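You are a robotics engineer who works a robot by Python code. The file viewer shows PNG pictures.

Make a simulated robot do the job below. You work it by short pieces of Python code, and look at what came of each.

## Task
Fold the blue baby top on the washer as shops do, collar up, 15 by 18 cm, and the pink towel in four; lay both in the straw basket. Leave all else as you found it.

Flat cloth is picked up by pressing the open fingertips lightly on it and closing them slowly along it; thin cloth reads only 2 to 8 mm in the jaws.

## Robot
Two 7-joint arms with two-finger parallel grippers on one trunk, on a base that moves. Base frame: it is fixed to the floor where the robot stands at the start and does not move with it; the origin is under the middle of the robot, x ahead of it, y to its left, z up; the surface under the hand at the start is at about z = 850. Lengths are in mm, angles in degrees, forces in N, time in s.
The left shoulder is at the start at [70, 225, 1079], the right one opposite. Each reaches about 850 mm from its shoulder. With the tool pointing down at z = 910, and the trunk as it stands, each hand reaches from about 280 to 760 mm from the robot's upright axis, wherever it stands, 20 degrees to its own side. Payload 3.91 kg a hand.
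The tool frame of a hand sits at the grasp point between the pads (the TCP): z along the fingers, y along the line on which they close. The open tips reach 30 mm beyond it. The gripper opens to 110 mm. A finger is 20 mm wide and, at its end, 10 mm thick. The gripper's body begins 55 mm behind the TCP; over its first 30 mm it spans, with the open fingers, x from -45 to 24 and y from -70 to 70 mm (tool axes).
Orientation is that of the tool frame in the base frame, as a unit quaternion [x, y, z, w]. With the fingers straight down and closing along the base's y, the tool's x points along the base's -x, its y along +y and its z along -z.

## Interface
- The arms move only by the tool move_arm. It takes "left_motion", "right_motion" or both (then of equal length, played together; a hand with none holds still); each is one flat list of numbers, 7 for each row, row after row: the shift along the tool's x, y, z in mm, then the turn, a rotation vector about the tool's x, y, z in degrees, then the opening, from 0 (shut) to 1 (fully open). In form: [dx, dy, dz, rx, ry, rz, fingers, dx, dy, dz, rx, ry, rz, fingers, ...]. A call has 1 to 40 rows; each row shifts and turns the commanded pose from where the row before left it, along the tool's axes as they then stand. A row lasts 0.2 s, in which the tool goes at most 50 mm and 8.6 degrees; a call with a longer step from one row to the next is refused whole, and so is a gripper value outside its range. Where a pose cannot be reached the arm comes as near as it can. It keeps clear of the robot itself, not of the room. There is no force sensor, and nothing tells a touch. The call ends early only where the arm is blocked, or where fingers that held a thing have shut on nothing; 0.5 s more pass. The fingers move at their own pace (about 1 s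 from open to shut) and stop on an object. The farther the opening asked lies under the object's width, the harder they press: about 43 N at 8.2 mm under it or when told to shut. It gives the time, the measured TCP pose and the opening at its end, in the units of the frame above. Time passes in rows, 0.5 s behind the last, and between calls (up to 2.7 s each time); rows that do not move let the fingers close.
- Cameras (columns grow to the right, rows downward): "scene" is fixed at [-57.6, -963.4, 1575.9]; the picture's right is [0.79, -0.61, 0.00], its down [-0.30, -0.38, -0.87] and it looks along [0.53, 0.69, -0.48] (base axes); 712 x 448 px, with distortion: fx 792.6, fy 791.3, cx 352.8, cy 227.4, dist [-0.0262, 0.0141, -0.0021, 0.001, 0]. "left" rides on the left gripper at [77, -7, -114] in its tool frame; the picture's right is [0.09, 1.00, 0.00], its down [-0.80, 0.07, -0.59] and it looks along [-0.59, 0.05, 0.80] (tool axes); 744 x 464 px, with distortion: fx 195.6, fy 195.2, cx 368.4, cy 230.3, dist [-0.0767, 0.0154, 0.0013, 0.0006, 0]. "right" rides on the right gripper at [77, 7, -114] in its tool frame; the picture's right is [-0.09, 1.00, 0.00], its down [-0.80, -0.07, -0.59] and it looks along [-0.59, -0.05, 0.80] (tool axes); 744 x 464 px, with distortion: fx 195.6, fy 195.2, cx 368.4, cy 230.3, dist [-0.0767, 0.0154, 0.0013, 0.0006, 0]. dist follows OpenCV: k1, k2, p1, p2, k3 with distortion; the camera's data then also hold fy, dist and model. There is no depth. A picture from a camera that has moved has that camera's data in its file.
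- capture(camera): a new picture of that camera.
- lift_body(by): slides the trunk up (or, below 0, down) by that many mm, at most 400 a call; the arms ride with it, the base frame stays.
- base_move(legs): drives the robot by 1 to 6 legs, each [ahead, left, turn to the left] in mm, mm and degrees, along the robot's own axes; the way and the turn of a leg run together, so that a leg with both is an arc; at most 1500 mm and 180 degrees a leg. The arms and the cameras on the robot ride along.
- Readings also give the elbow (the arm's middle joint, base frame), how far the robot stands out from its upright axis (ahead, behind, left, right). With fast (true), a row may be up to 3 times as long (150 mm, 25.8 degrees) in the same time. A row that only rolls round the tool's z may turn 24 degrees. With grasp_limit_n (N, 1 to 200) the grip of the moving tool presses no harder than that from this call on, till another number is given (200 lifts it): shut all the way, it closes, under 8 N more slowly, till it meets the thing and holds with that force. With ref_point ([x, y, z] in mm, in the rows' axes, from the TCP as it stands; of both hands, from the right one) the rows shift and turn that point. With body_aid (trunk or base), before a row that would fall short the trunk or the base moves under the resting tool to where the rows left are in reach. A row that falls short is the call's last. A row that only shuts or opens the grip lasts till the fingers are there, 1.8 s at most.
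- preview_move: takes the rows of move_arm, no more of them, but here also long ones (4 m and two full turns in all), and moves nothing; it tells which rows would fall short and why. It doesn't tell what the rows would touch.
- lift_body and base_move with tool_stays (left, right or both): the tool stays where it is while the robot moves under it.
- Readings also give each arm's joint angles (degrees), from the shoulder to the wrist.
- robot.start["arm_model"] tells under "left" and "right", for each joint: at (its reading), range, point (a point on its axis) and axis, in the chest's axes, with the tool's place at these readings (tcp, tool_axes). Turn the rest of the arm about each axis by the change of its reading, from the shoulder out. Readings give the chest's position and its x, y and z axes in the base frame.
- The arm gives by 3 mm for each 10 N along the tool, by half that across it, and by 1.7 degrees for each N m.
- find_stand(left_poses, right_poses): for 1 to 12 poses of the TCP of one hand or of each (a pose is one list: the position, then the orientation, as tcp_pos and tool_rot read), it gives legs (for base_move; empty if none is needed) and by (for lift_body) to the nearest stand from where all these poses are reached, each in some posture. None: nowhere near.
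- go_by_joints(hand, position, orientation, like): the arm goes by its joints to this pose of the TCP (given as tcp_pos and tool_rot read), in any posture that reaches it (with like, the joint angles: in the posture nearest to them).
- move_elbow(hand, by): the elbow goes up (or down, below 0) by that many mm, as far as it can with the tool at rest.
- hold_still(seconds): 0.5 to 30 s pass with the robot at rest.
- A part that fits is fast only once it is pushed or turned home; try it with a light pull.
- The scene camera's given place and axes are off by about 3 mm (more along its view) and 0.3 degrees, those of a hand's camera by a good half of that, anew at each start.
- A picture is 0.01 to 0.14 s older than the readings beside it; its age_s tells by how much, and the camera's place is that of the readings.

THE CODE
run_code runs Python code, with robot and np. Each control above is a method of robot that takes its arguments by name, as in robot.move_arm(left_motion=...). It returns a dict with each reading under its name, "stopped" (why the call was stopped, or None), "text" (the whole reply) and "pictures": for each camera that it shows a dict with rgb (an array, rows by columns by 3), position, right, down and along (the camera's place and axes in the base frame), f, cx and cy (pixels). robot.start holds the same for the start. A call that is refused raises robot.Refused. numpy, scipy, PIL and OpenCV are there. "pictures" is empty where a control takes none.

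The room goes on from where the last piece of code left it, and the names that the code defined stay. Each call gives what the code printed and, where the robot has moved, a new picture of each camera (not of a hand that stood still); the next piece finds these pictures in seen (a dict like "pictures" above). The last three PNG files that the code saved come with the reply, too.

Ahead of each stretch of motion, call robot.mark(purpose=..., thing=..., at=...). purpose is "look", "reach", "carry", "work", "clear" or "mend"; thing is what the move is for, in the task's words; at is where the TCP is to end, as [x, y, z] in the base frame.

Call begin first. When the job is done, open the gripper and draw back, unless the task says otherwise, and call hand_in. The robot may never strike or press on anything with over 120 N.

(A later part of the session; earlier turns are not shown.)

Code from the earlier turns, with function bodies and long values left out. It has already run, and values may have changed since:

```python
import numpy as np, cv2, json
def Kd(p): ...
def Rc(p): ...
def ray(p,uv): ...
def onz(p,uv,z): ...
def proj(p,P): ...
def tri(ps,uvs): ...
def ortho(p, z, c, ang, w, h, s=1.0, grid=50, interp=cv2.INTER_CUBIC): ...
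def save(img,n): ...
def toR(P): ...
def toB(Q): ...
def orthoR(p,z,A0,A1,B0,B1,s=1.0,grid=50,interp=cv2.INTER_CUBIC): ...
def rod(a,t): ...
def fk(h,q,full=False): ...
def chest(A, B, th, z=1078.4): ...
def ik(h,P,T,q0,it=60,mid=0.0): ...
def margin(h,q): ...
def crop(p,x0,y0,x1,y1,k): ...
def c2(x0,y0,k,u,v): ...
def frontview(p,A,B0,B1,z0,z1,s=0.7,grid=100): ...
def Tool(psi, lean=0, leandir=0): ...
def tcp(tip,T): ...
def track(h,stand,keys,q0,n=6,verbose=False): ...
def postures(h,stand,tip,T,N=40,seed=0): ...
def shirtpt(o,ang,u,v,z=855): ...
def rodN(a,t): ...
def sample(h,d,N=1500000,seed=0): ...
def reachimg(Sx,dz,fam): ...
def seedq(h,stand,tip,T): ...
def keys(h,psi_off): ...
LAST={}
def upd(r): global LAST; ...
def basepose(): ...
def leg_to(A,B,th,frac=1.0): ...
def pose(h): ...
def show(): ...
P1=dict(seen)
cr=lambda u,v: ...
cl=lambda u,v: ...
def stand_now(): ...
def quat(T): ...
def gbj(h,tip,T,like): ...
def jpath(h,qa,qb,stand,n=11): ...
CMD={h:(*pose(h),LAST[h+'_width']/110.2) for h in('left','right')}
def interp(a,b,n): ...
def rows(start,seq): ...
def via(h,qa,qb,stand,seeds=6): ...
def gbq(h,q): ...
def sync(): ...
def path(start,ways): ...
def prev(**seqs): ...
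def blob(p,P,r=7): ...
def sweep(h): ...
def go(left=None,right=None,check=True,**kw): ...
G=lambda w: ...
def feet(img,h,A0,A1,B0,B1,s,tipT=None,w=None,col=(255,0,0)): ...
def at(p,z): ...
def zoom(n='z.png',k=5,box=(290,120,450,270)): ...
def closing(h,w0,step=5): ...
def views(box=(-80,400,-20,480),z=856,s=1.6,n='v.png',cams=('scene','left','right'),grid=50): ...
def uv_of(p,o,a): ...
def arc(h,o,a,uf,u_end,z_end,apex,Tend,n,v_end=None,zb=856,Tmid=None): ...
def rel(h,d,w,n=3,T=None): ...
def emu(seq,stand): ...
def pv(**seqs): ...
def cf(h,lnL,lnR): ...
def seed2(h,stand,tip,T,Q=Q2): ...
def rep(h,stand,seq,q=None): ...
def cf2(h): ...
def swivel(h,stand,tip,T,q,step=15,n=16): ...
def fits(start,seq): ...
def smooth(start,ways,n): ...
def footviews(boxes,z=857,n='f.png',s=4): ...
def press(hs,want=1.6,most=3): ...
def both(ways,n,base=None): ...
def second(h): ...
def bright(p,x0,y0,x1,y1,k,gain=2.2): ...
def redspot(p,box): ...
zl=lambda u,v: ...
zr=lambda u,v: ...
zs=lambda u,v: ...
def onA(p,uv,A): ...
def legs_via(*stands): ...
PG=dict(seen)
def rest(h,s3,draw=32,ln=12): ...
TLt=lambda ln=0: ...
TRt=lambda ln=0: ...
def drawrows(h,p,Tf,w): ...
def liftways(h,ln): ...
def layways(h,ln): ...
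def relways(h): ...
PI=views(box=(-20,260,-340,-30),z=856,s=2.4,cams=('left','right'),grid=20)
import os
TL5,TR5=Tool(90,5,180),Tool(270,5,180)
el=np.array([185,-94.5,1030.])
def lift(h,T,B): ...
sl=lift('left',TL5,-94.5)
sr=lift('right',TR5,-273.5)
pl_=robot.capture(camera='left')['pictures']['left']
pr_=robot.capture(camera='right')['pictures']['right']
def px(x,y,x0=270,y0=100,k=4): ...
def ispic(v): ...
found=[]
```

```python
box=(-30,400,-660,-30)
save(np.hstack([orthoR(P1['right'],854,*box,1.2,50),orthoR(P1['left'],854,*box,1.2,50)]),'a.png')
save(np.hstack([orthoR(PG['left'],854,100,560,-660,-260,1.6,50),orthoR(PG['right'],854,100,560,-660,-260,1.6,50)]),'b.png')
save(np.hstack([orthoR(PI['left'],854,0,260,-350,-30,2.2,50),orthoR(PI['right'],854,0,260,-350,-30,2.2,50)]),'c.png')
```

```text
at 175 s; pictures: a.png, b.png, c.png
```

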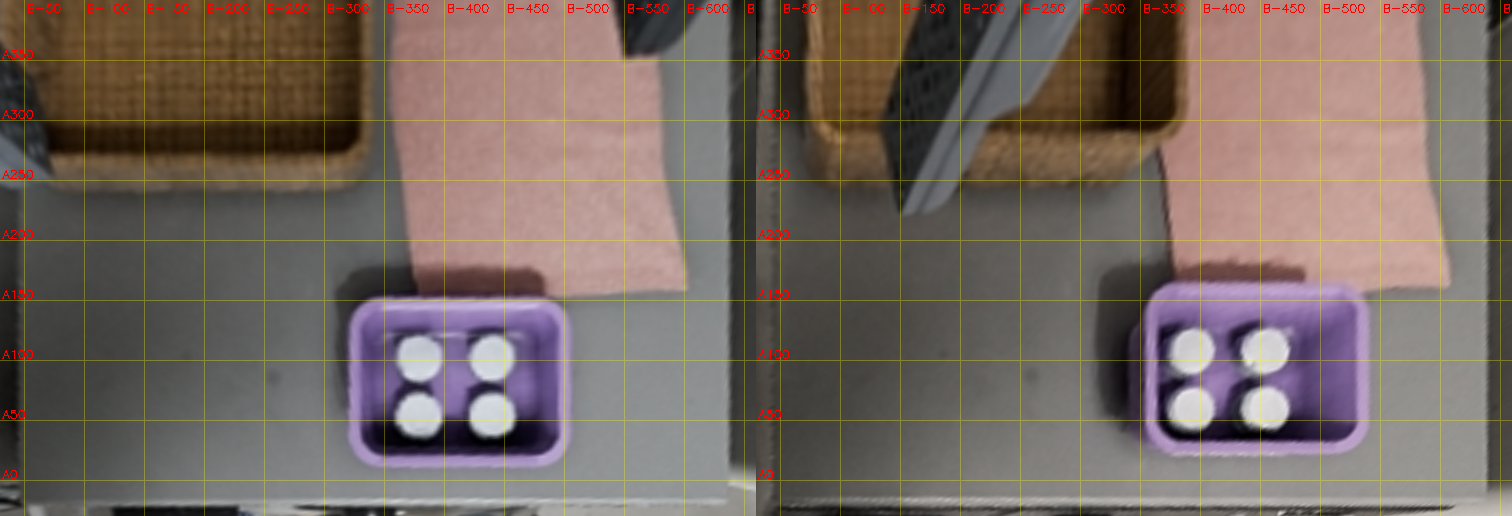

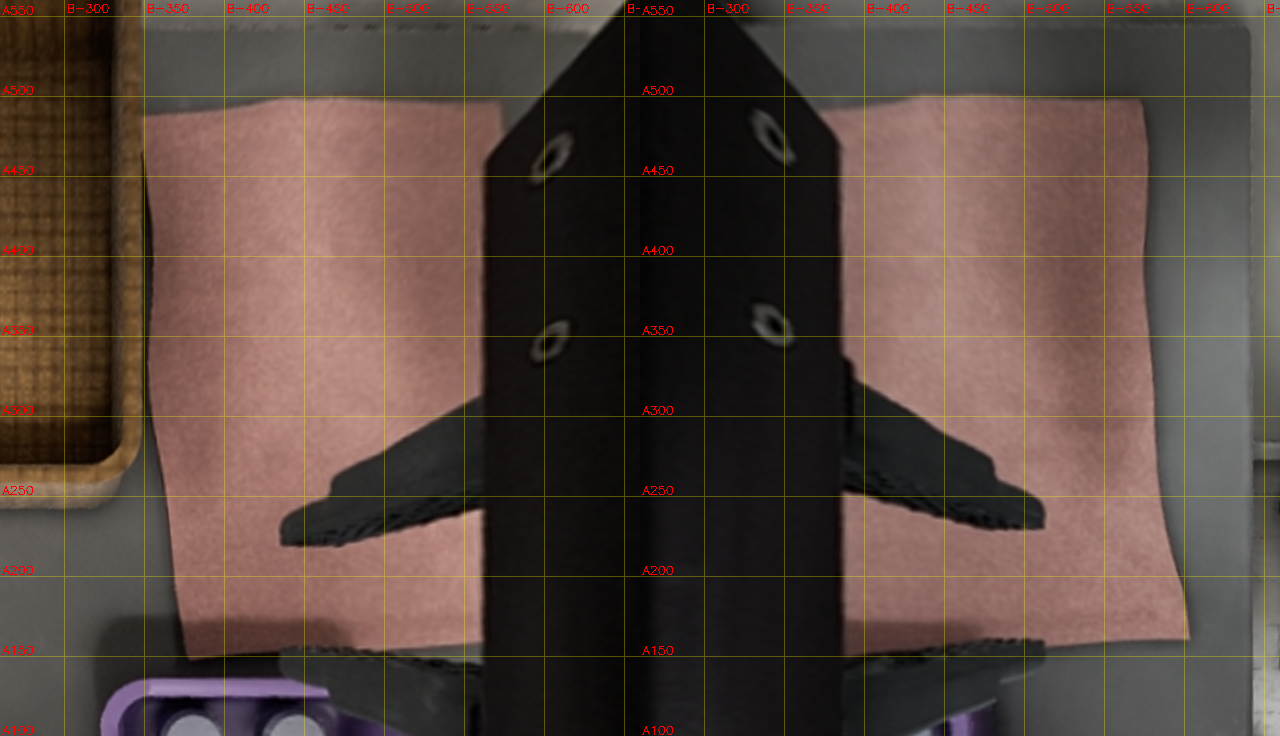

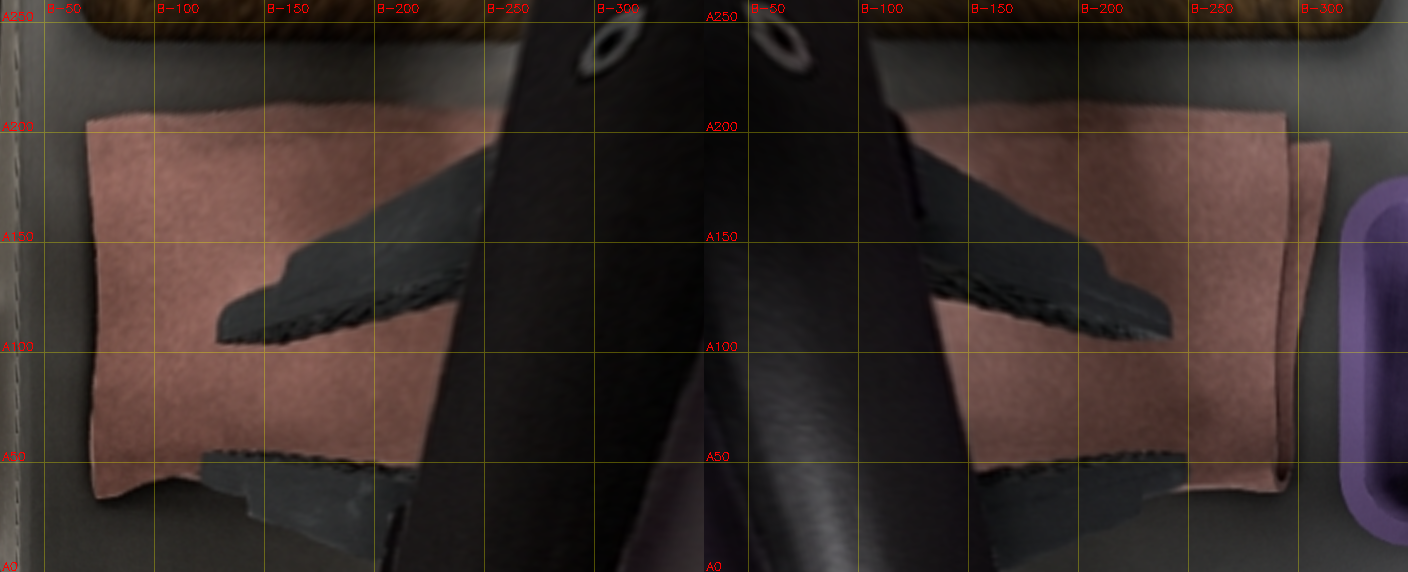

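```python
st_=stand_now(); qL=np.array(LAST['left_joint angles']); qR=np.array(LAST['right_joint angles'])
print('X option')
for Af,An,lf,ln in [(165,50,0,0),(165,50,0,8),(180,65,0,8),(165,50,-5,5)]:
    print(Af,An,lf,ln)
    q=rep('left',st_,[CMD['left'],([25,-95,870],TL5),([110,-110,900],Tool(45,0,180)),([Af,-190,853],Tool(0,lf,180))],qL)
    q=rep('right',st_,[CMD['right'],([25,-273,870],TR5),([30,-250,900],Tool(225,ln,180)),([An,-190,853],Tool(180,ln,180))],qR)
print('Y option b (left far, right near), lay toward +B')
q=rep('left',st_,[CMD['left'],([190,-210,1030],Tool(45,3,180)),([195,-280,1020],Tool(0,0,180)),([195,-105,855],Tool(0,0,180))],qL)
q=rep('right',st_,[CMD['right'],([63,-337,1030],Tool(225,3,180)),([16,-280,1020],Tool(180,0,180)),([16,-105,855],Tool(180,0,180))],qR)
print('Y option b, lay toward -B')
q=rep('left',st_,[CMD['left'],([190,-90,1030],Tool(45,3,180)),([195,-95,1020],Tool(0,0,180)),([195,-270,855],Tool(0,0,180))],qL)
q=rep('right',st_,[CMD['right'],([63,-217,1030],Tool(225,3,180)),([16,-95,1020],Tool(180,0,180)),([16,-270,855],Tool(180,0,180))],qR)
```

```text
X option
165 50 0 0
    l [ 111   24 -116   92  -70   14   67] 0.0 0.0 [  -9.  128. 1396.]
    l [  84   33 -113  115  -67  -20   80] 0.0 0.0 [ -15.  171. 1269.]
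    l [  91   25 -112   96  -68   -1   25] 0.0 0.0 [   5.  134. 1301.]
    l [  82    5 -110   66  -68    1  -27] 0.0 0.0 [  22.   33. 1256.]
    r [ 111   18 -116   89  -70   15   70] 0.0 0.0 [  -1. -502. 1397.]
    r [  85   25 -114  112  -67  -18   84] 0.0 0.0 [   1. -538. 1273.]
    r [  89   21 -111  108  -70   -7  131] 0.0 0.0 [  10. -518. 1292.]
    r [ 73  11 -99  89 -77 -16 167] 0.0 0.0 [   8. -465. 1212.]
165 50 0 8
    l [ 111   24 -116   92  -70   14   67] 0.0 0.0 [  -9.  128. 1396.]
    l [  84   33 -113  115  -67  -20   80] 0.0 0.0 [ -15.  171. 1269.]
    l [  91   25 -112   96  -68   -1   25] 0.0 0.0 [   5.  134. 1301.]
    l [  82    5 -110   66  -68    1  -27] 0.0 0.0 [  22.   33. 1256.]
    r [ 111   18 -116   89  -70   15   70] 0.0 0.0 [  -1. -502. 1397.]
    r [  85   25 -114  112  -67  -18   84] 0.0 0.0 [   1. -538. 1273.]
    r [  88   22 -110  113  -71  -18  135] 0.0 0.0 [   9. -520. 1286.]
    r [ 69  13 -97  94 -78 -29 170] 0.0 0.0 [   1. -473. 1196.]
180 65 0 8
    l [ 111   24 -116   92  -70   14   67] 0.0 0.0 [  -9.  128. 1396.]
    l [  84   33 -113  115  -67  -20   80] 0.0 0.0 [ -15.  171. 1269.]
    l [  91   25 -112   96  -68   -1   25] 0.0 0.0 [   5.  134. 1301.]
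    l [  82    3 -110   61  -68    3  -30] 0.0 0.0 [  21.   23. 1254.]
    r [ 111   18 -116   89  -70   15   70] 0.0 0.0 [  -1. -502. 1397.]
    r [  85   25 -114  112  -67  -18   84] 0.0 0.0 [   1. -538. 1273.]
    r [  88   22 -110  113  -71  -18  135] 0.0 0.0 [   9. -520. 1286.]
    r [ 69  13 -96  92 -78 -28 168] 0.0 0.0 [   1. -472. 1196.]
165 50 -5 5
    l [ 111   24 -116   92  -70   14   67] 0.0 0.0 [  -9.  128. 1396.]
    l [  84   33 -113  115  -67  -20   80] 0.0 0.0 [ -15.  171. 1269.]
    l [  91   25 -112   96  -68   -1   25] 0.0 0.0 [   5.  134. 1301.]
    l [  83    2 -113   59  -69   10  -31] 0.0 0.0 [  22.   14. 1257.]
    r [ 111   18 -116   89  -70   15   70] 0.0 0.0 [  -1. -502. 1397.]
    r [  85   25 -114  112  -67  -18   84] 0.0 0.0 [   1. -538. 1273.]
    r [  88   22 -110  111  -71  -14  133] 0.0 0.0 [   9. -520. 1289.]
    r [ 71  12 -98  93 -78 -24 169] 0.0 0.0 [   4. -470. 1203.]
Y option b (left far, right near), lay toward +B
    l [ 111   24 -116   92  -70   14   67] 0.0 0.0 [  -9.  128. 1396.]
    l [ 110    2 -117   75  -69   23   28] 0.0 0.0 [  10.   19. 1397.]
    l [ 106  -14 -120   55  -70   33  -19] 0.0 0.0 [   3.  -64. 1375.]
    l [  83   16 -111   67  -67    3  -37] 0.0 0.0 [  16.   88. 1262.]
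    r [ 111   18 -116   89  -70   15   70] 0.0 0.0 [  -1. -502. 1397.]
    r [ 115   38 -114  121  -72   10  125] 0.0 0.0 [ -49. -597. 1400.]
    r [ 96  34 -95 120 -84   6 172] 9.8 4.8 [ -17. -576. 1331.]
    r [ 67  -3 -95  79 -82 -21 172] 0.0 0.0 [  -1. -388. 1187.]
Y option b, lay toward -B
    l [ 111   24 -116   92  -70   14   67] 0.0 0.0 [  -9.  128. 1396.]
    l [ 111   22 -118   88  -70   18   20] 0.0 0.0 [  -8.  122. 1398.]
    l [ 110   19 -119   83  -70   21  -27] 0.0 0.0 [  -0.  106. 1392.]
    l [  79  -17 -113   34  -70   10  -35] 0.0 0.0 [   0.  -80. 1242.]
    r [ 111   18 -116   89  -70   15   70] 0.0 0.0 [  -1. -502. 1397.]
    r [ 113   15 -110  110  -70   14  138] 0.0 0.0 [  -3. -487. 1412.]
    r [ 96  -5 -95  85 -84  12 172] 19.4 9.5 [  20. -380. 1333.]
    r [  73   27 -101  106  -76  -20  168] 0.0 0.0 [ -14. -546. 1218.]
at 175 s; pictures: none, as the robot has not moved
```

```python
def segd(a,b,c,d):
    t=np.linspace(0,1,9)[:,None]; P=a+(b-a)*t; Q=c+(d-c)*t
    return np.linalg.norm(P[:,None]-Q[None],axis=2).min()
def caps(h,q,stand):
    c,Rz=chest(*stand); P,T,pts,axs=fk(h,q,True); W=lambda v:Rz@v+c
    pts=np.array([W(p) for p in pts]); axs=axs@Rz.T; P=W(P); T=Rz@T
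    return {'fore':(pts[3],pts[4],45),'j5':(pts[4]-25*axs[4],pts[4]+25*axs[4],48),'j6':(pts[5]-18*axs[5],pts[5]+18*axs[5],46),'j7':(pts[5],P-95*T[:,2],42),
            'grip':(P-72*T[:,2]-10*T[:,0]-45*T[:,1],P-72*T[:,2]-10*T[:,0]+45*T[:,1],35)}
def clear(qL,qR,stand):
    L,R=caps('left',qL,stand),caps('right',qR,stand)
    return min((round(segd(a[0],a[1],b[0],b[1])-a[2]-b[2]),ka,kb) for ka,a in L.items() for kb,b in R.items())
def both(sl,sr,stand=None,qL=None,qR=None,every=1):
    stand=stand or stand_now(); qL=LAST['left_joint angles'] if qL is None else qL; qR=LAST['right_joint angles'] if qR is None else qR
    oL=track('left',stand,[(w[0],w[1]) for w in sl],qL,n=1); oR=track('right',stand,[(w[0],w[1]) for w in sr],qR,n=1)
    for i,(a,b) in enumerate(zip(oL,oR)):
        if i%every==0 or i==len(oL)-1: print(i,np.round(sl[i][0]).astype(int),np.round(sr[i][0]).astype(int),a[0].astype(int),a[1],b[0].astype(int),b[1],clear(a[0],b[0],stand))
    return oL[-1][0],oR[-1][0]
def turnpath(nl=11,psiN=192,B0=-283,Ac=110):
    sl=[];sr=[]
    for f in np.linspace(0,1,14)[1:]:
        f=0.7*f+0.3*(0.5-0.5*np.cos(np.pi*f)); ph=np.radians(90*f)
        c=np.array([185-(185-Ac)*np.sin(ph),-184+(B0+184)*(1-np.cos(ph)),1030-12*f**3]); d=89.5*np.array([np.sin(ph),np.cos(ph),0])
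        sl.append((c+d,Tool(90-90*f,5-5*f,180),0)); sr.append((c-d,Tool(270-(270-psiN)*f,5+(nl-5)*f,180),0))
    return sl,sr
sl,sr=turnpath()
TF,TN=Tool(0,0,180),Tool(190,9,180)
def lay(s,T,A,zend):
    return smooth(s[-1],[([A,-272,1000],T,0),([A,-200,932],T,0),([A,-135,872],T,0),([A,-118,zend],T,0)],10)
sl2=lay(sl,TF,199.5,857); sr2=lay(sr,TN,20.5,858)
print(fits(CMD['left'],sl+sl2),fits(CMD['right'],sr+sr2),len(sl2),len(sr2))
both(sl+sl2,sr+sr2)
print(pv(left=sl+sl2,right=sr+sr2))
# reference: side by side at 110 mm
both([([105,-145,853],Tool(90),0)],[([105,-255,853],Tool(270),0)]);
```

```text
True True 10 10
0 [ 186  -95 1030] [ 170 -274 1030] [ 111   23 -117   91  -70   15   62] 0.0 [ 111   20 -115   93  -70   14   77] 0.0 (55, 'j5', 'j5')
1 [ 188  -98 1030] [ 153 -274 1030] [ 111   22 -117   90  -70   16   55] 0.0 [ 112   21 -115   98  -69   13   85] 0.0 (53, 'j6', 'j6')
2 [ 189 -104 1030] [ 134 -274 1030] [ 111   21 -117   89  -70   16   49] 0.0 [ 113   23 -114  103  -69   11   94] 0.0 (52, 'j5', 'j6')
3 [ 191 -112 1030] [ 115 -274 1030] [ 111   19 -117   87  -70   18   42] 0.0 [ 113   24 -114  108  -69   10  104] 0.0 (51, 'j5', 'j6')
4 [ 193 -125 1029] [  96 -275 1029] [ 111   17 -117   85  -70   19   35] 0.0 [ 114   25 -113  113  -69    8  114] 0.0 (51, 'j5', 'j5')
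5 [ 195 -141 1029] [  77 -276 1029] [ 110   14 -117   83  -70   20   27] 0.0 [ 114   26 -113  117  -70    6  124] 0.0 (47, 'j5', 'j5')
6 [ 196 -159 1028] [  61 -277 1028] [ 110   10 -117   79  -69   22   20] 0.0 [ 114   27 -112  121  -70    5  134] 0.0 (46, 'j5', 'j5')
7 [ 197 -180 1027] [  47 -278 1027] [ 110    6 -118   76  -69   23   13] 0.0 [ 114   28 -111  124  -71    4  144] 0.0 (46, 'j5', 'j5')
8 [ 198 -203 1026] [  36 -279 1026] [ 109    2 -118   72  -69   25    5] 0.0 [ 114   28 -111  126  -71    2  152] 0.0 (45, 'j5', 'j5')
9 [ 199 -225 1024] [  28 -280 1024] [ 108   -2 -118   67  -70   27   -2] 0.0 [ 113   28 -110  128  -72    1  160] 0.0 (52, 'j5', 'j5')
10 [ 199 -246 1022] [  24 -281 1022] [ 107   -7 -119   62  -70   29   -9] 0.0 [ 112   29 -110  129  -73    0  167] 0.0 (50, 'j5', 'j5')
11 [ 199 -266 1020] [  21 -282 1020] [ 106  -11 -119   57  -70   31  -15] 0.0 [ 108   30 -106  130  -77   -3  172] 0.1 (48, 'fore', 'j5')
12 [ 200 -283 1018] [  20 -283 1018] [ 105  -15 -121   52  -71   33  -21] 0.0 [ 98  33 -97 129 -84  -6 172] 3.6 (34, 'fore', 'j5')
13 [ 200 -275 1004] [  20 -275 1004] [ 103  -13 -119   54  -71   30  -21] 0.0 [ 94  32 -96 126 -84  -8 172] 4.1 (28, 'fore', 'j5')
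14 [ 200 -262  988] [  20 -262  988] [ 101  -11 -118   56  -71   26  -22] 0.0 [ 91  29 -96 123 -84 -10 172] 4.5 (22, 'fore', 'j5')
15 [ 200 -245  971] [  20 -245  972] [  99   -7 -117   58  -71   22  -23] 0.0 [ 87  26 -96 120 -84 -13 172] 4.9 (32, 'fore', 'j5')
16 [ 200 -225  954] [  20 -225  954] [  97   -3 -116   61  -70   19  -24] 0.0 [ 84  21 -96 116 -84 -16 172] 4.9 (34, 'fore', 'j5')
17 [ 200 -203  935] [  20 -204  935] [  94    1 -115   63  -70   15  -26] 0.0 [ 81  17 -96 111 -84 -19 172] 4.5 (33, 'fore', 'j5')
18 [ 200 -183  916] [  20 -183  916] [  92    4 -113   64  -70   11  -28] 0.0 [ 77  12 -96 106 -84 -23 172] 3.3 (37, 'fore', 'j5')
19 [ 200 -163  898] [  20 -164  898] [  89    7 -112   65  -69    8  -31] 0.0 [ 74   8 -97 101 -84 -25 172] 1.6 (39, 'fore', 'j5')
20 [ 200 -145  881] [  20 -146  882] [  86   10 -111   65  -69    6  -33] 0.0 [ 73   4 -98  96 -83 -27 172] 0.1 (36, 'fore', 'j5')
21 [ 200 -130  868] [  20 -130  868] [  84   12 -110   65  -69    3  -36] 0.0 [  73    1 -101   92  -80  -26  171] 0.0 (39, 'fore', 'j5')
22 [ 200 -118  857] [  20 -118  858] [  82   14 -108   64  -69    2  -38] 0.0 [  70   -1 -100   88  -80  -28  169] 0.0 (44, 'fore', 'j5')
right hand would fall short: row 13, 16 (row 13: joint 5, 7 at its end (1 is at the shoulder); short by 2.0 mm and 4.0 degrees; another posture of the arm reaches the last pose; with body_aid the robot looks for a place from which the rows are in reach)
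0 [ 105 -145  853] [ 105 -255  853] [  85   18 -113   88  -65   -4   71] 0.0 [  85   17 -113   88  -65   -4   71] 0.0 (-16, 'j6', 'j6')
at 175 s; pictures: scene
```

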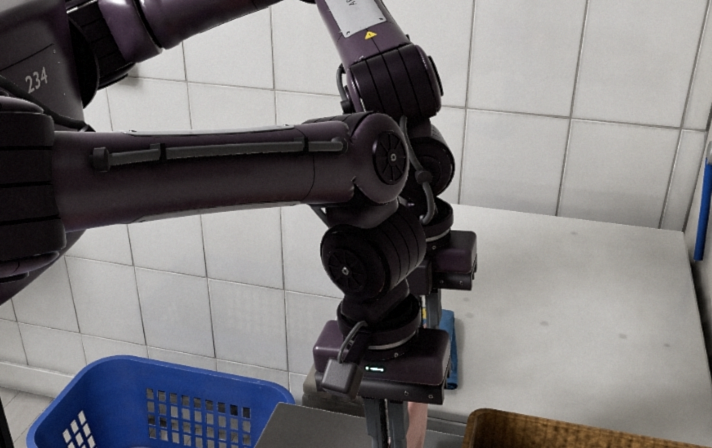

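```python
sl,sr=turnpath(nl=4,psiN=207)
TF,TN=Tool(0,0,180),Tool(188,2,180)
sl2=smooth(sl[-1],[([199.5,-272,1000],TF,0),([199.5,-200,932],TF,0),([199.5,-135,872],TF,0),([199.5,-118,857],TF,0)],10)
sr2=smooth(sr[-1],[([20.5,-272,1000],Tool(206,4,180),0),([20.5,-200,932],Tool(200,3,180),0),([20.5,-135,872],Tool(191,2,180),0),([20.5,-118,857],TN,0)],10)
print(fits(CMD['left'],sl+sl2),fits(CMD['right'],sr+sr2),len(sl2),len(sr2))
both(sl+sl2,sr+sr2,every=2)
print(pv(left=sl+sl2,right=sr+sr2))
```

```text
True True 10 10
0 [ 186  -95 1030] [ 170 -274 1030] [ 111   23 -117   91  -70   15   62] 0.0 [ 111   19 -115   93  -70   15   76] 0.0 (49, 'j5', 'j5')
2 [ 189 -104 1030] [ 134 -274 1030] [ 111   21 -117   89  -70   16   49] 0.0 [ 113   22 -115  102  -69   13   91] 0.0 (52, 'j5', 'j6')
4 [ 193 -125 1029] [  96 -275 1029] [ 111   17 -117   85  -70   19   35] 0.0 [ 114   25 -114  110  -69   11  107] 0.0 (48, 'j5', 'j6')
6 [ 196 -159 1028] [  61 -277 1028] [ 110   10 -117   79  -69   22   20] 0.0 [ 115   26 -113  118  -70   10  124] 0.0 (37, 'j5', 'j5')
8 [ 198 -203 1026] [  36 -279 1026] [ 109    2 -118   72  -69   25    5] 0.0 [ 114   28 -112  123  -70    8  138] 0.0 (32, 'j5', 'j5')
10 [ 199 -246 1022] [  24 -281 1022] [ 107   -7 -119   62  -70   29   -9] 0.0 [ 113   29 -111  125  -71    7  150] 0.0 (31, 'j5', 'j5')
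12 [ 200 -283 1018] [  20 -283 1018] [ 105  -15 -121   52  -71   33  -21] 0.0 [ 112   29 -110  126  -72    6  158] 0.0 (20, 'fore', 'j5')
14 [ 200 -262  988] [  20 -262  988] [ 101  -11 -118   56  -71   26  -22] 0.0 [ 105   25 -110  122  -72    1  160] 0.0 (17, 'fore', 'j5')
16 [ 200 -225  954] [  20 -225  954] [  97   -3 -116   61  -70   19  -24] 0.0 [  98   17 -108  114  -73   -3  164] 0.0 (22, 'fore', 'j5')
18 [ 200 -183  916] [  20 -183  916] [  92    4 -113   64  -70   11  -28] 0.0 [  88    9 -106  104  -74   -8  166] 0.0 (25, 'fore', 'j5')
20 [ 200 -145  881] [  20 -145  881] [  86   10 -111   65  -69    6  -33] 0.0 [  79    3 -103   93  -77  -13  167] 0.0 (21, 'fore', 'j5')
22 [ 200 -118  857] [  20 -118  857] [  82   14 -108   64  -69    2  -38] 0.0 [  72   -2 -100   84  -79  -19  167] 0.0 (25, 'fore', 'j5')
every row is in reach
at 175 s; pictures: scene
```

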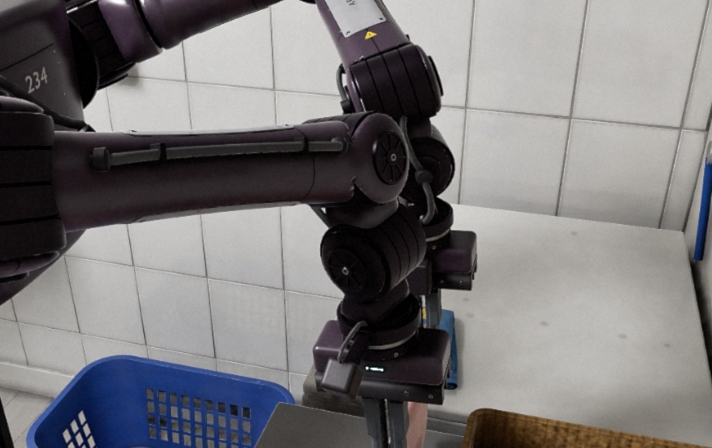

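```python
sl,sr=turnpath(nl=6,psiN=207)
robot.mark(purpose='work',thing='pink towel',at=toB(tcp(sl[-1][0],sl[-1][1])).tolist())
r=go(left=sl,right=sr)
show()
```

```text
left cmd [ 199.5 -283.  1018. ] err [ 0.7 -2.1 -0.1] ang [ 0.3 -0.  -0.1] w 5.8 q [110, -15, -126, 59, -64, 37, -14]
right cmd [  20.5 -283.  1018. ] err [ 0.9 -0.7 -0.9] ang [ 0.1  0.1 -0.2] w 4.1 q [112, 29, -109, 128, -73, 3, 161]
t 179.0 stopped None base [-342.6 -201.5   -0.1] chest z 1303.1
  left tip [ 200.2 -285.1 1017.9] psi 359.9 z [ 0.  0. -1.] w 5.8 q [110.0, -14.8, -125.5, 58.8, -63.5, 36.7, -13.9] elbow [   1.  -69. 1390.]
  right tip [  21.4 -283.7 1017.1] psi 206.9 z [ 0.1   0.   -0.99] w 4.1 q [111.5, 29.0, -109.4, 128.3, -72.6, 3.3, 160.7] elbow [ -17. -556. 1396.]
at 179 s; pictures: scene, right, left
```

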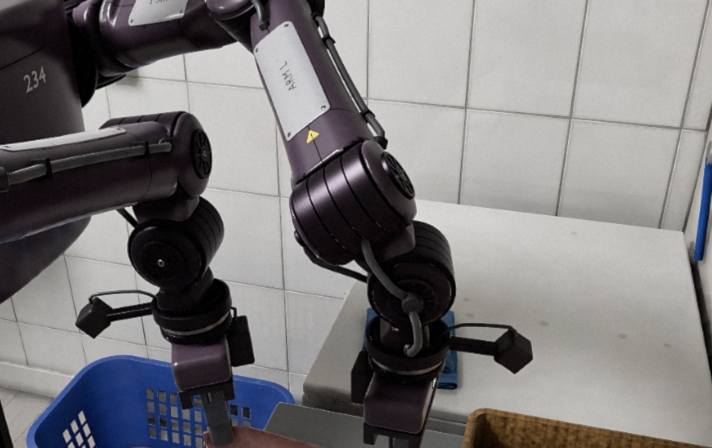

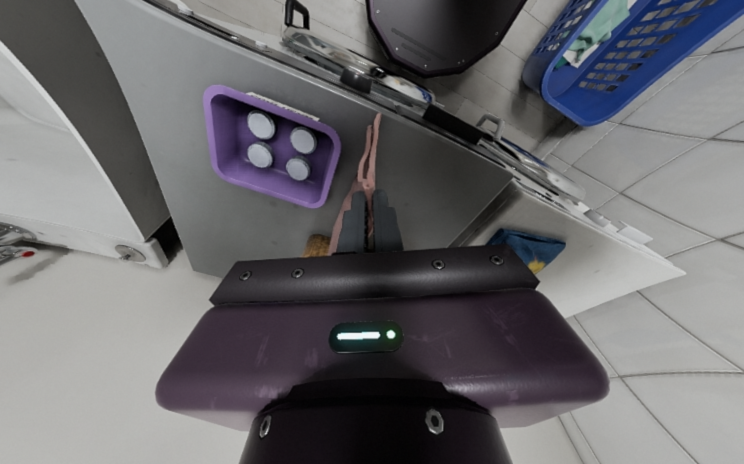

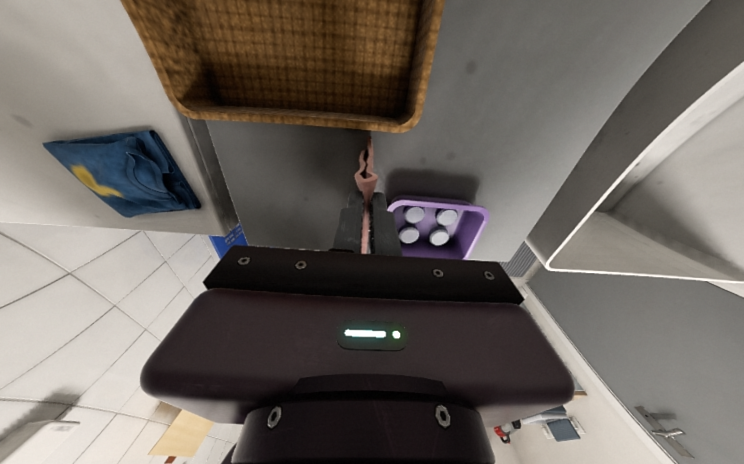

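```python
TF,TN=Tool(0,0,180),Tool(188,3,180)
sl2=smooth(CMD['left'],[([199.5,-271,1000],TF,0),([199.5,-198,932],TF,0),([199.5,-133,872],TF,0),([199.5,-116,856.5],TF,0)],11)
sr2=smooth(CMD['right'],[([21.5,-271,1000],Tool(206,6,180),0),([21.5,-198,932],Tool(200,5,180),0),([21.5,-133,872],Tool(191,3.5,180),0),([21.5,-116,857],TN,0)],11)
robot.mark(purpose='work',thing='pink towel',at=toB(tcp(sl2[-1][0],sl2[-1][1])).tolist())
r=go(left=sl2,right=sr2)
Pn=views(box=(-40,260,-340,-60),z=856,s=2.2,n='v.png',cams=('left','right'),grid=50)
zoom()
```

```text
left cmd [ 199.5 -116.   856.5] err [1.2 0.  0.7] ang [ 0.1 -0.1 -0.1] w 5.8 q [92, 11, -126, 71, -56, 12, -27]
right cmd [  21.5 -116.   857. ] err [1.4 1.4 0.7] ang [-0.2 -0.  -0.2] w 4.1 q [79, -4, -108, 86, -73, -13, 173]
at 183 s; pictures: scene, right, left, v.png, z.png
```

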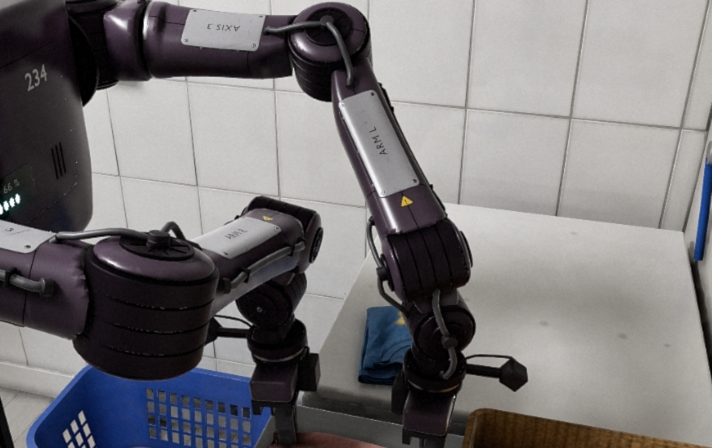

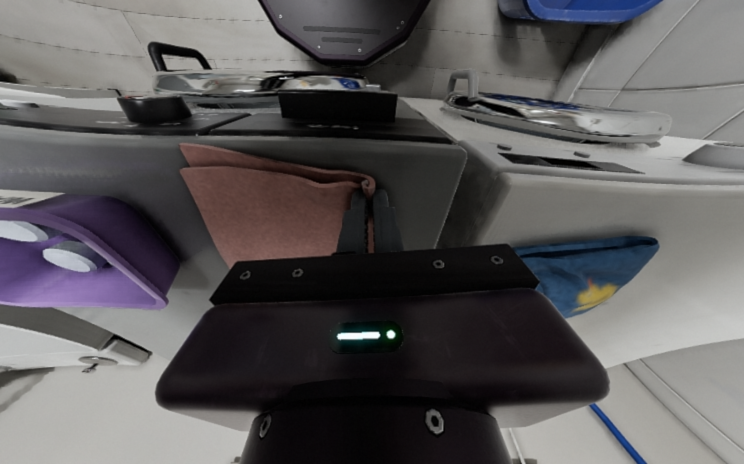

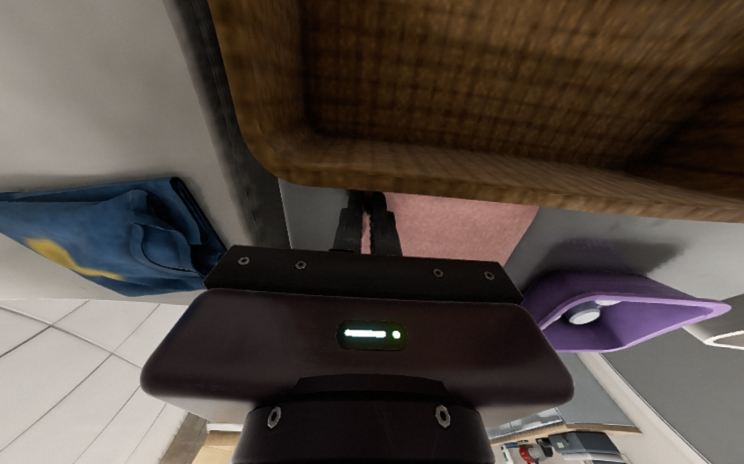

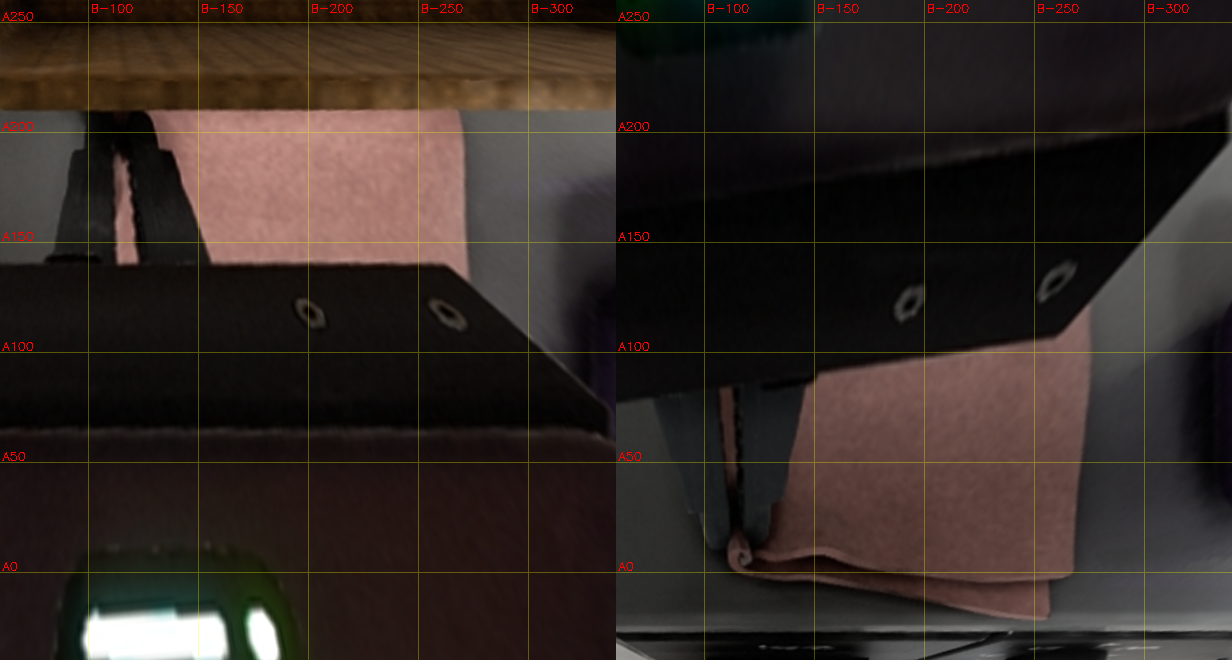

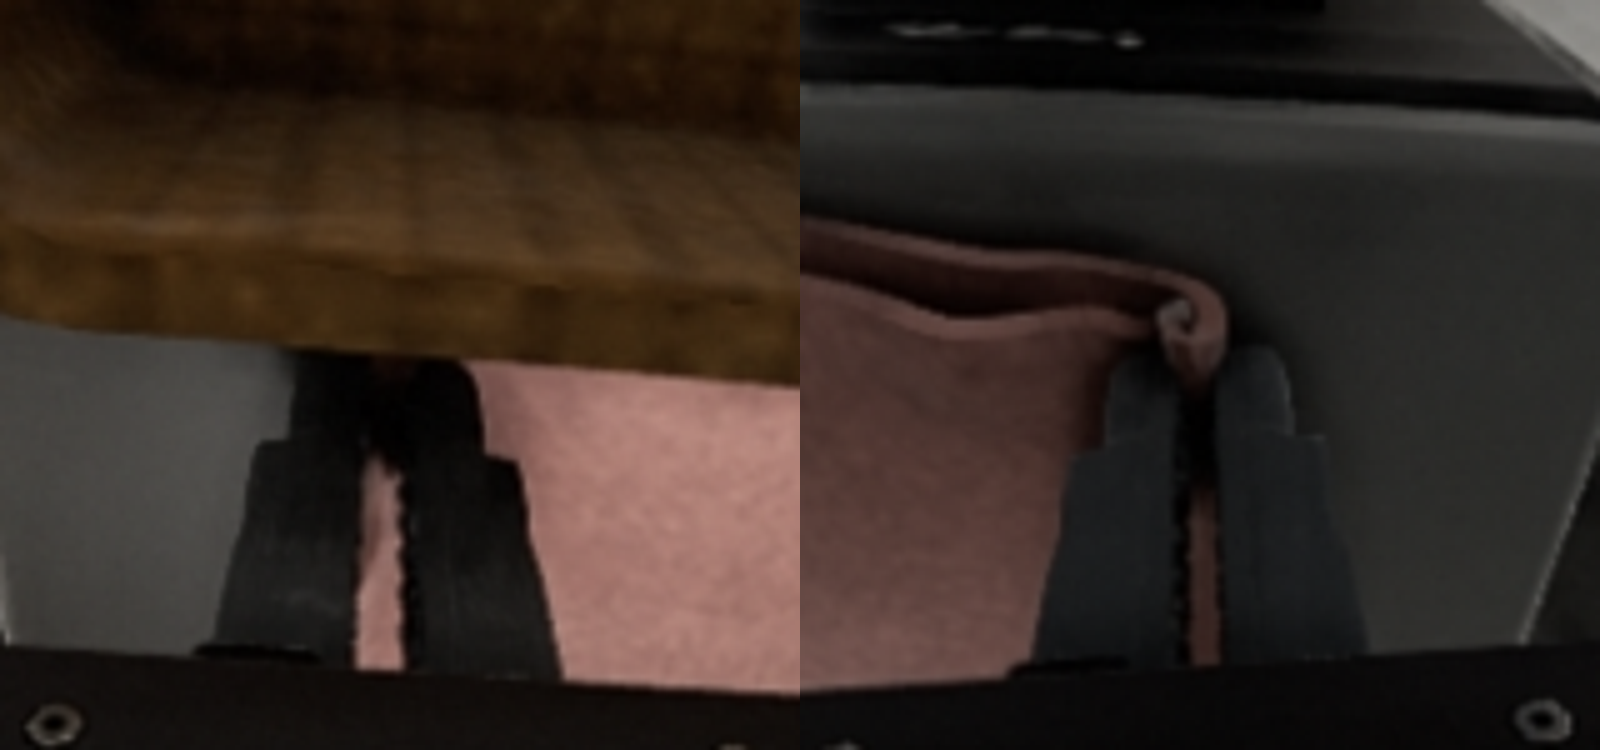

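```python
TN2=Tool(193,3,180)
relL=path(CMD['left'],[([199.5,-112,857],TF,G(14),1),([199.5,-104,857.5],TF,G(30),2),([199.5,-100,872],TF,G(34),1)])
relR=path(CMD['right'],[([21.5,-112,857.3],Tool(190,3,180),G(14),1),([21.5,-104,857.8],TN2,G(30),2),([21.5,-100,872],Tool(196,3,180),G(34),1)])
TLr,TRr=Tool(90,3,90),Tool(270,3,270)
gl=np.array([113,-137,885.]); gr=np.array([104,-240,885.])
sl=[];sr=[]
from scipy.spatial.transform import Slerp
for f in np.linspace(0,1,14)[1:]:
    f=0.8*f+0.2*(0.5-0.5*np.cos(np.pi*f)); ph=np.radians(90*(1-f)+5*f)
    sp=178+(103.4-178)*f**1.6
    c=np.array([110.5+(108.5-110.5)*f,-100+(-188.5+100)*np.sin(np.pi/2*f),872+13*f+30*np.sin(np.pi*f**0.7)]); d=sp/2*np.array([np.sin(ph),np.cos(ph),0])
    sl.append((c+d,Tool(90*f,3*f,90),G(34+6*f))); sr.append((c-d,Tool(196+74*f,3,180+90*f),G(34+6*f)))
print(fits(CMD['left'],relL+sl),fits(CMD['right'],relR+sr))
both(relL+sl,relR+sr,every=1)
print(pv(left=relL+sl,right=relR+sr))
```

```text
True True
0 [ 200 -112  857] [  22 -112  857] [  85   14 -114   66  -65    5  -36] 0.0 [  72   -3 -100   83  -78  -19  166] 0.0 (22, 'fore', 'j5')
1 [ 200 -108  857] [  22 -108  858] [  82   15 -109   65  -68    2  -38] 0.0 [  71   -3 -100   82  -79  -20  164] 0.0 (24, 'fore', 'j5')
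2 [ 200 -104  858] [  22 -104  858] [  82   16 -108   65  -69    1  -39] 0.0 [  72   -4 -100   81  -79  -20  162] 0.0 (23, 'fore', 'j5')
3 [ 200 -100  872] [  22 -100  872] [  84   17 -108   68  -70    2  -38] 0.0 [  75   -5 -101   83  -78  -16  162] 0.0 (24, 'fore', 'j5')
4 [ 199 -100  886] [  22 -117  886] [  86   18 -108   70  -70    3  -31] 0.0 [  80   -2 -103   89  -77  -13  160] 0.0 (33, 'j5', 'j5')
5 [ 196 -101  895] [  24 -136  895] [  87   18 -109   72  -70    4  -23] 0.0 [  83    2 -105   93  -75  -11  156] 0.0 (22, 'j5', 'j5')
6 [ 192 -102  901] [  28 -155  901] [  88   19 -110   74  -70    4  -15] 0.0 [  85    5 -106   97  -73   -9  150] 0.0 (25, 'j5', 'j5')
7 [ 186 -104  905] [  34 -174  905] [  89   20 -110   76  -70    5   -7] 0.0 [  87    9 -108  100  -71   -8  143] 0.0 (29, 'j5', 'j5')
8 [ 179 -106  907] [  41 -192  907] [  90   21 -110   79  -69    4    2] 0.0 [  89   12 -109  102  -70   -7  135] 0.0 (29, 'j5', 'j5')
9 [ 171 -109  907] [  49 -207  907] [  90   21 -110   81  -69    4   11] 0.0 [  89   15 -109  103  -69   -7  127] 0.0 (27, 'j5', 'j5')
10 [ 161 -113  906] [  57 -221  906] [  90   22 -110   83  -69    3   21] 0.0 [  90   18 -110  103  -68   -6  118] 0.0 (37, 'j5', 'j5')
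11 [ 152 -117  903] [  67 -231  903] [  89   22 -110   85  -68    2   30] 0.0 [  89   19 -110  102  -67   -6  109] 0.0 (34, 'j5', 'j5')
12 [ 142 -121  900] [  76 -238  900] [  89   23 -110   87  -68    1   39] 0.0 [  89   21 -110  100  -67   -5  100] 0.0 (39, 'j6', 'j6')
13 [ 134 -125  896] [  84 -242  896] [  88   23 -109   89  -68    0   47] 0.0 [  88   21 -110   98  -67   -4   92] 0.0 (24, 'j6', 'j6')
14 [ 126 -130  892] [  92 -244  892] [  87   23 -109   90  -68   -1   55] 0.0 [  88   21 -110   96  -67   -4   84] 0.0 (17, 'j6', 'j6')
15 [ 119 -134  888] [  99 -243  888] [  87   23 -109   91  -67   -2   62] 0.0 [  87   20 -110   94  -67   -3   78] 0.0 (9, 'j6', 'j6')
16 [ 113 -137  885] [ 104 -240  885] [  86   23 -109   92  -67   -3   68] 0.0 [  86   19 -110   91  -67   -3   72] 0.0 (2, 'j6', 'j6')
every row is in reach
at 183 s; pictures: scene
```

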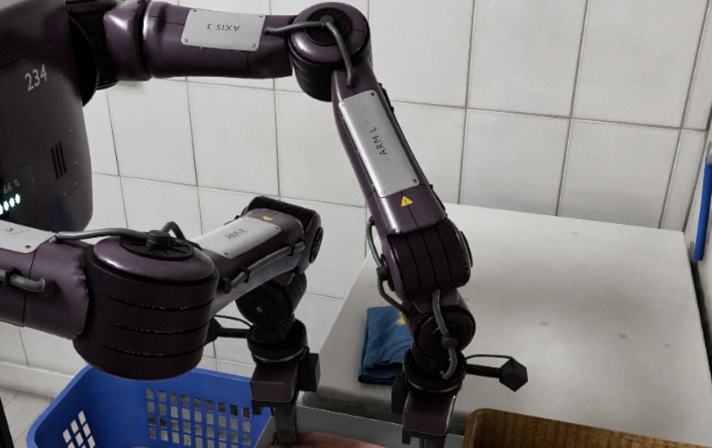

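```python
robot.mark(purpose='clear',thing='pink towel',at=toB(tcp(relL[2][0],relL[2][1])).tolist())
r=go(left=relL[:3],right=relR[:3])
robot.mark(purpose='reach',thing='pink towel',at=toB(tcp(at(gl,852),TLr)).tolist())
r=go(left=relL[3:]+sl,right=relR[3:]+sr)
Pn=views(box=(-40,260,-320,-60),z=856,s=2.6,n='v.png',cams=('left','right'),grid=50)
```

```text
left cmd [ 199.5 -104.   857.5] err [ 1.  -1.7 -0.3] ang [-0.2 -0.1 -0.1] w 29.9 q [92, 13, -126, 72, -56, 12, -27]
right cmd [  21.5 -104.   857.8] err [ 1.7  0.2 -0.5] ang [-0.1  0.  -0.3] w 29.6 q [79, -6, -108, 84, -72, -12, 168]
left cmd [ 113. -137.  885.] err [ 0.5 -2.5 -0.3] ang [ 0.2 -0.1 -0.1] w 41.1 q [85, 24, -106, 94, -69, -5, 69]
right cmd [ 104. -240.  885.] err [ 1.6 -0.6 -0.8] ang [ 0.   0.1 -0.1] w 40.5 q [94, 17, -119, 95, -59, 2, 78]
at 188 s; pictures: scene, right, left, v.png
```

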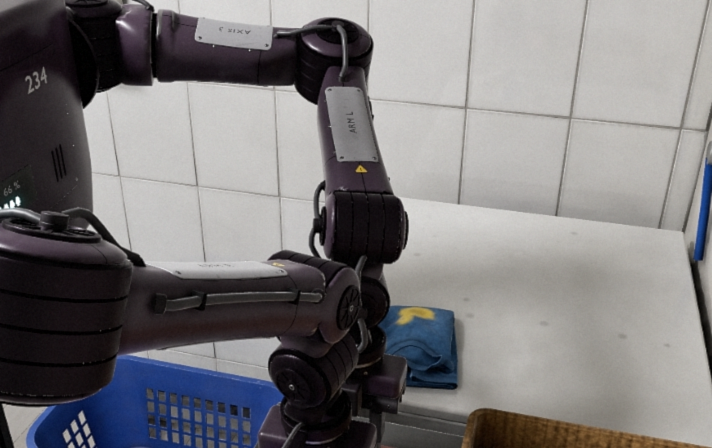

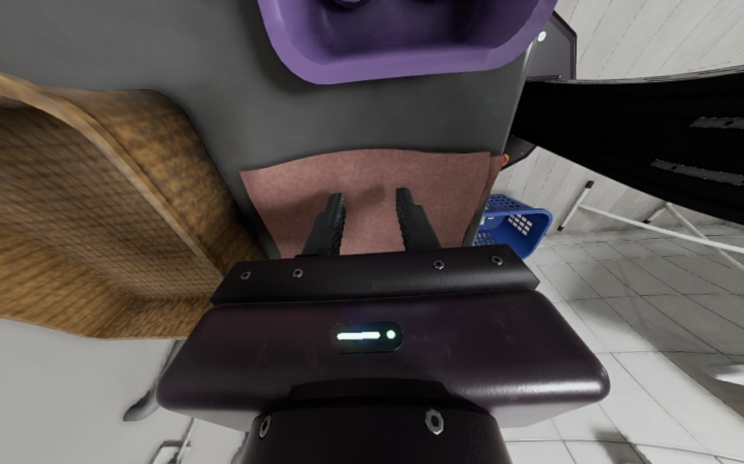

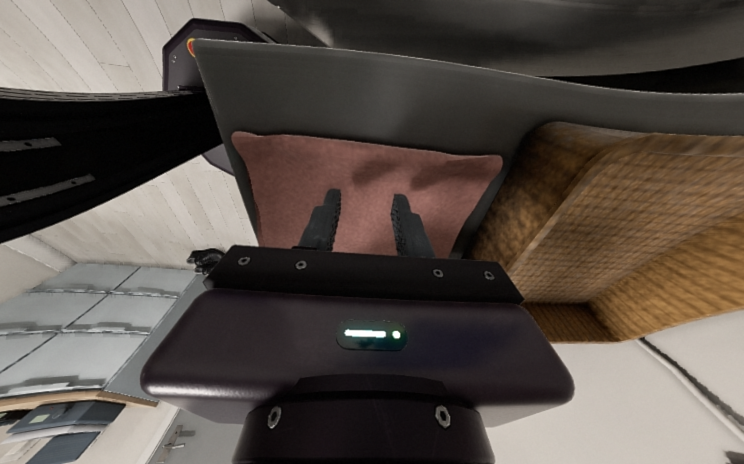

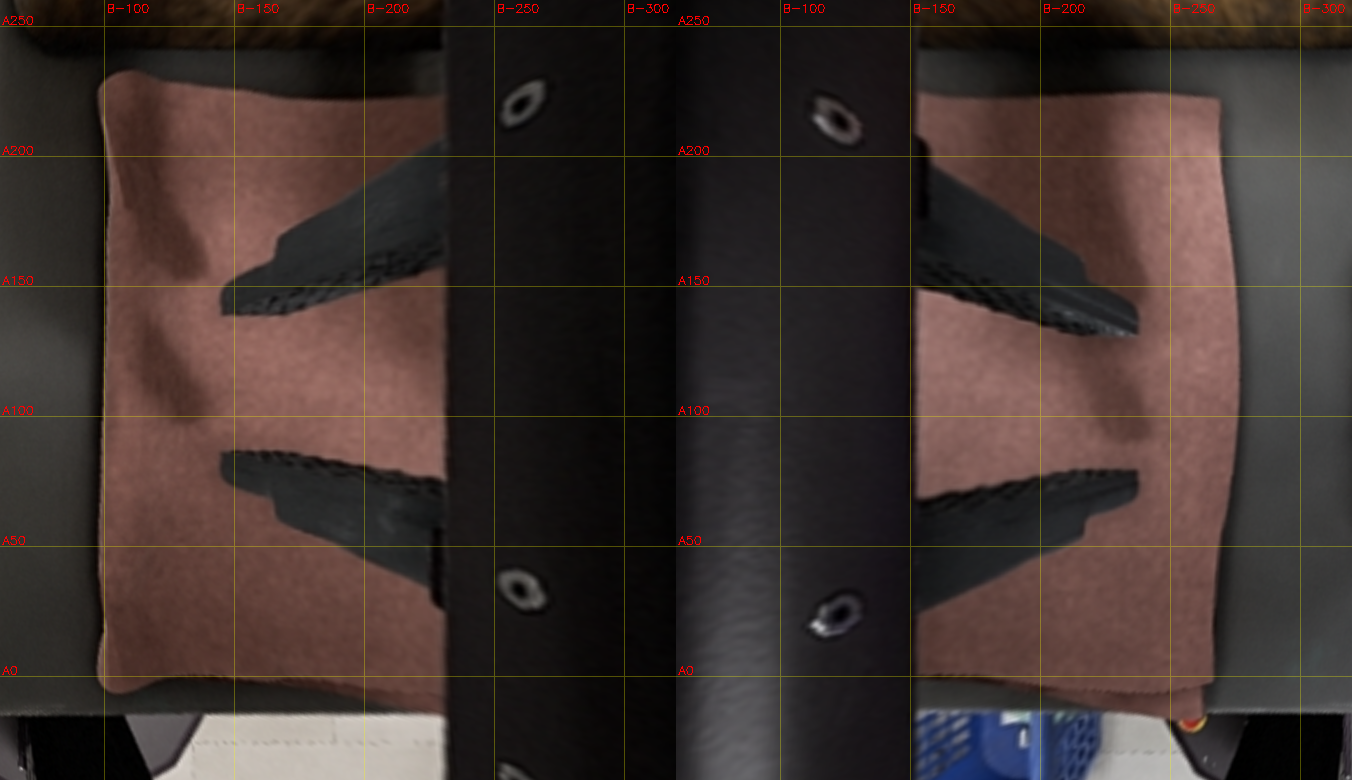

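```python
TLr,TRr=Tool(87,2,90),Tool(267,2,270)
gl=np.array([112,-130,851.8]); gr=np.array([105.5,-238,851.8])
robot.mark(purpose='reach',thing='pink towel',at=toB(tcp(gl,TLr)).tolist())
sl=path(CMD['left'],[(at(gl,862),TLr,G(40),1),(gl,TLr,G(40),2)])
sr=path(CMD['right'],[(at(gr,862),TRr,G(40),1),(gr,TRr,G(40),2)])
r=go(left=sl,right=sr)
e={h:pose(h)[0][2]-CMD[h][0][2] for h in('left','right')}; print(e)
if min(e.values())<1.4: press(['left','right'],want=1.4)
r=go(left=closing('left',40),right=closing('right',40))
zoom()
Pn=views(box=(-40,260,-320,-60),z=856,s=2.6,n='v.png',cams=('left','right'),grid=50)
```

```text
left cmd [ 112.  -130.   851.8] err [ 1.1 -2.6  3.8] ang [-0.  -0.2 -0.1] w 39.4 q [82, 23, -108, 90, -66, -7, 64]
right cmd [ 105.5 -238.   851.8] err [ 2.  -0.6  3.4] ang [ 0.1 -0.3 -0.1] w 40.5 q [91, 14, -121, 90, -57, 1, 80]
{'left': np.float64(3.819183693860282), 'right': np.float64(3.420382267427385)}
left cmd [ 112.  -130.   851.8] err [ 1.1 -3.3  4.1] ang [ 0.2 -0.3  0.1] w 7.8 q [82, 23, -108, 90, -67, -7, 64]
right cmd [ 105.5 -238.   851.8] err [2.3 0.1 3.5] ang [ 0.5 -0.4 -0.4] w 8.8 q [91, 14, -121, 90, -57, 0, 80]
at 197 s; pictures: scene, right, left, z.png, v.png
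```

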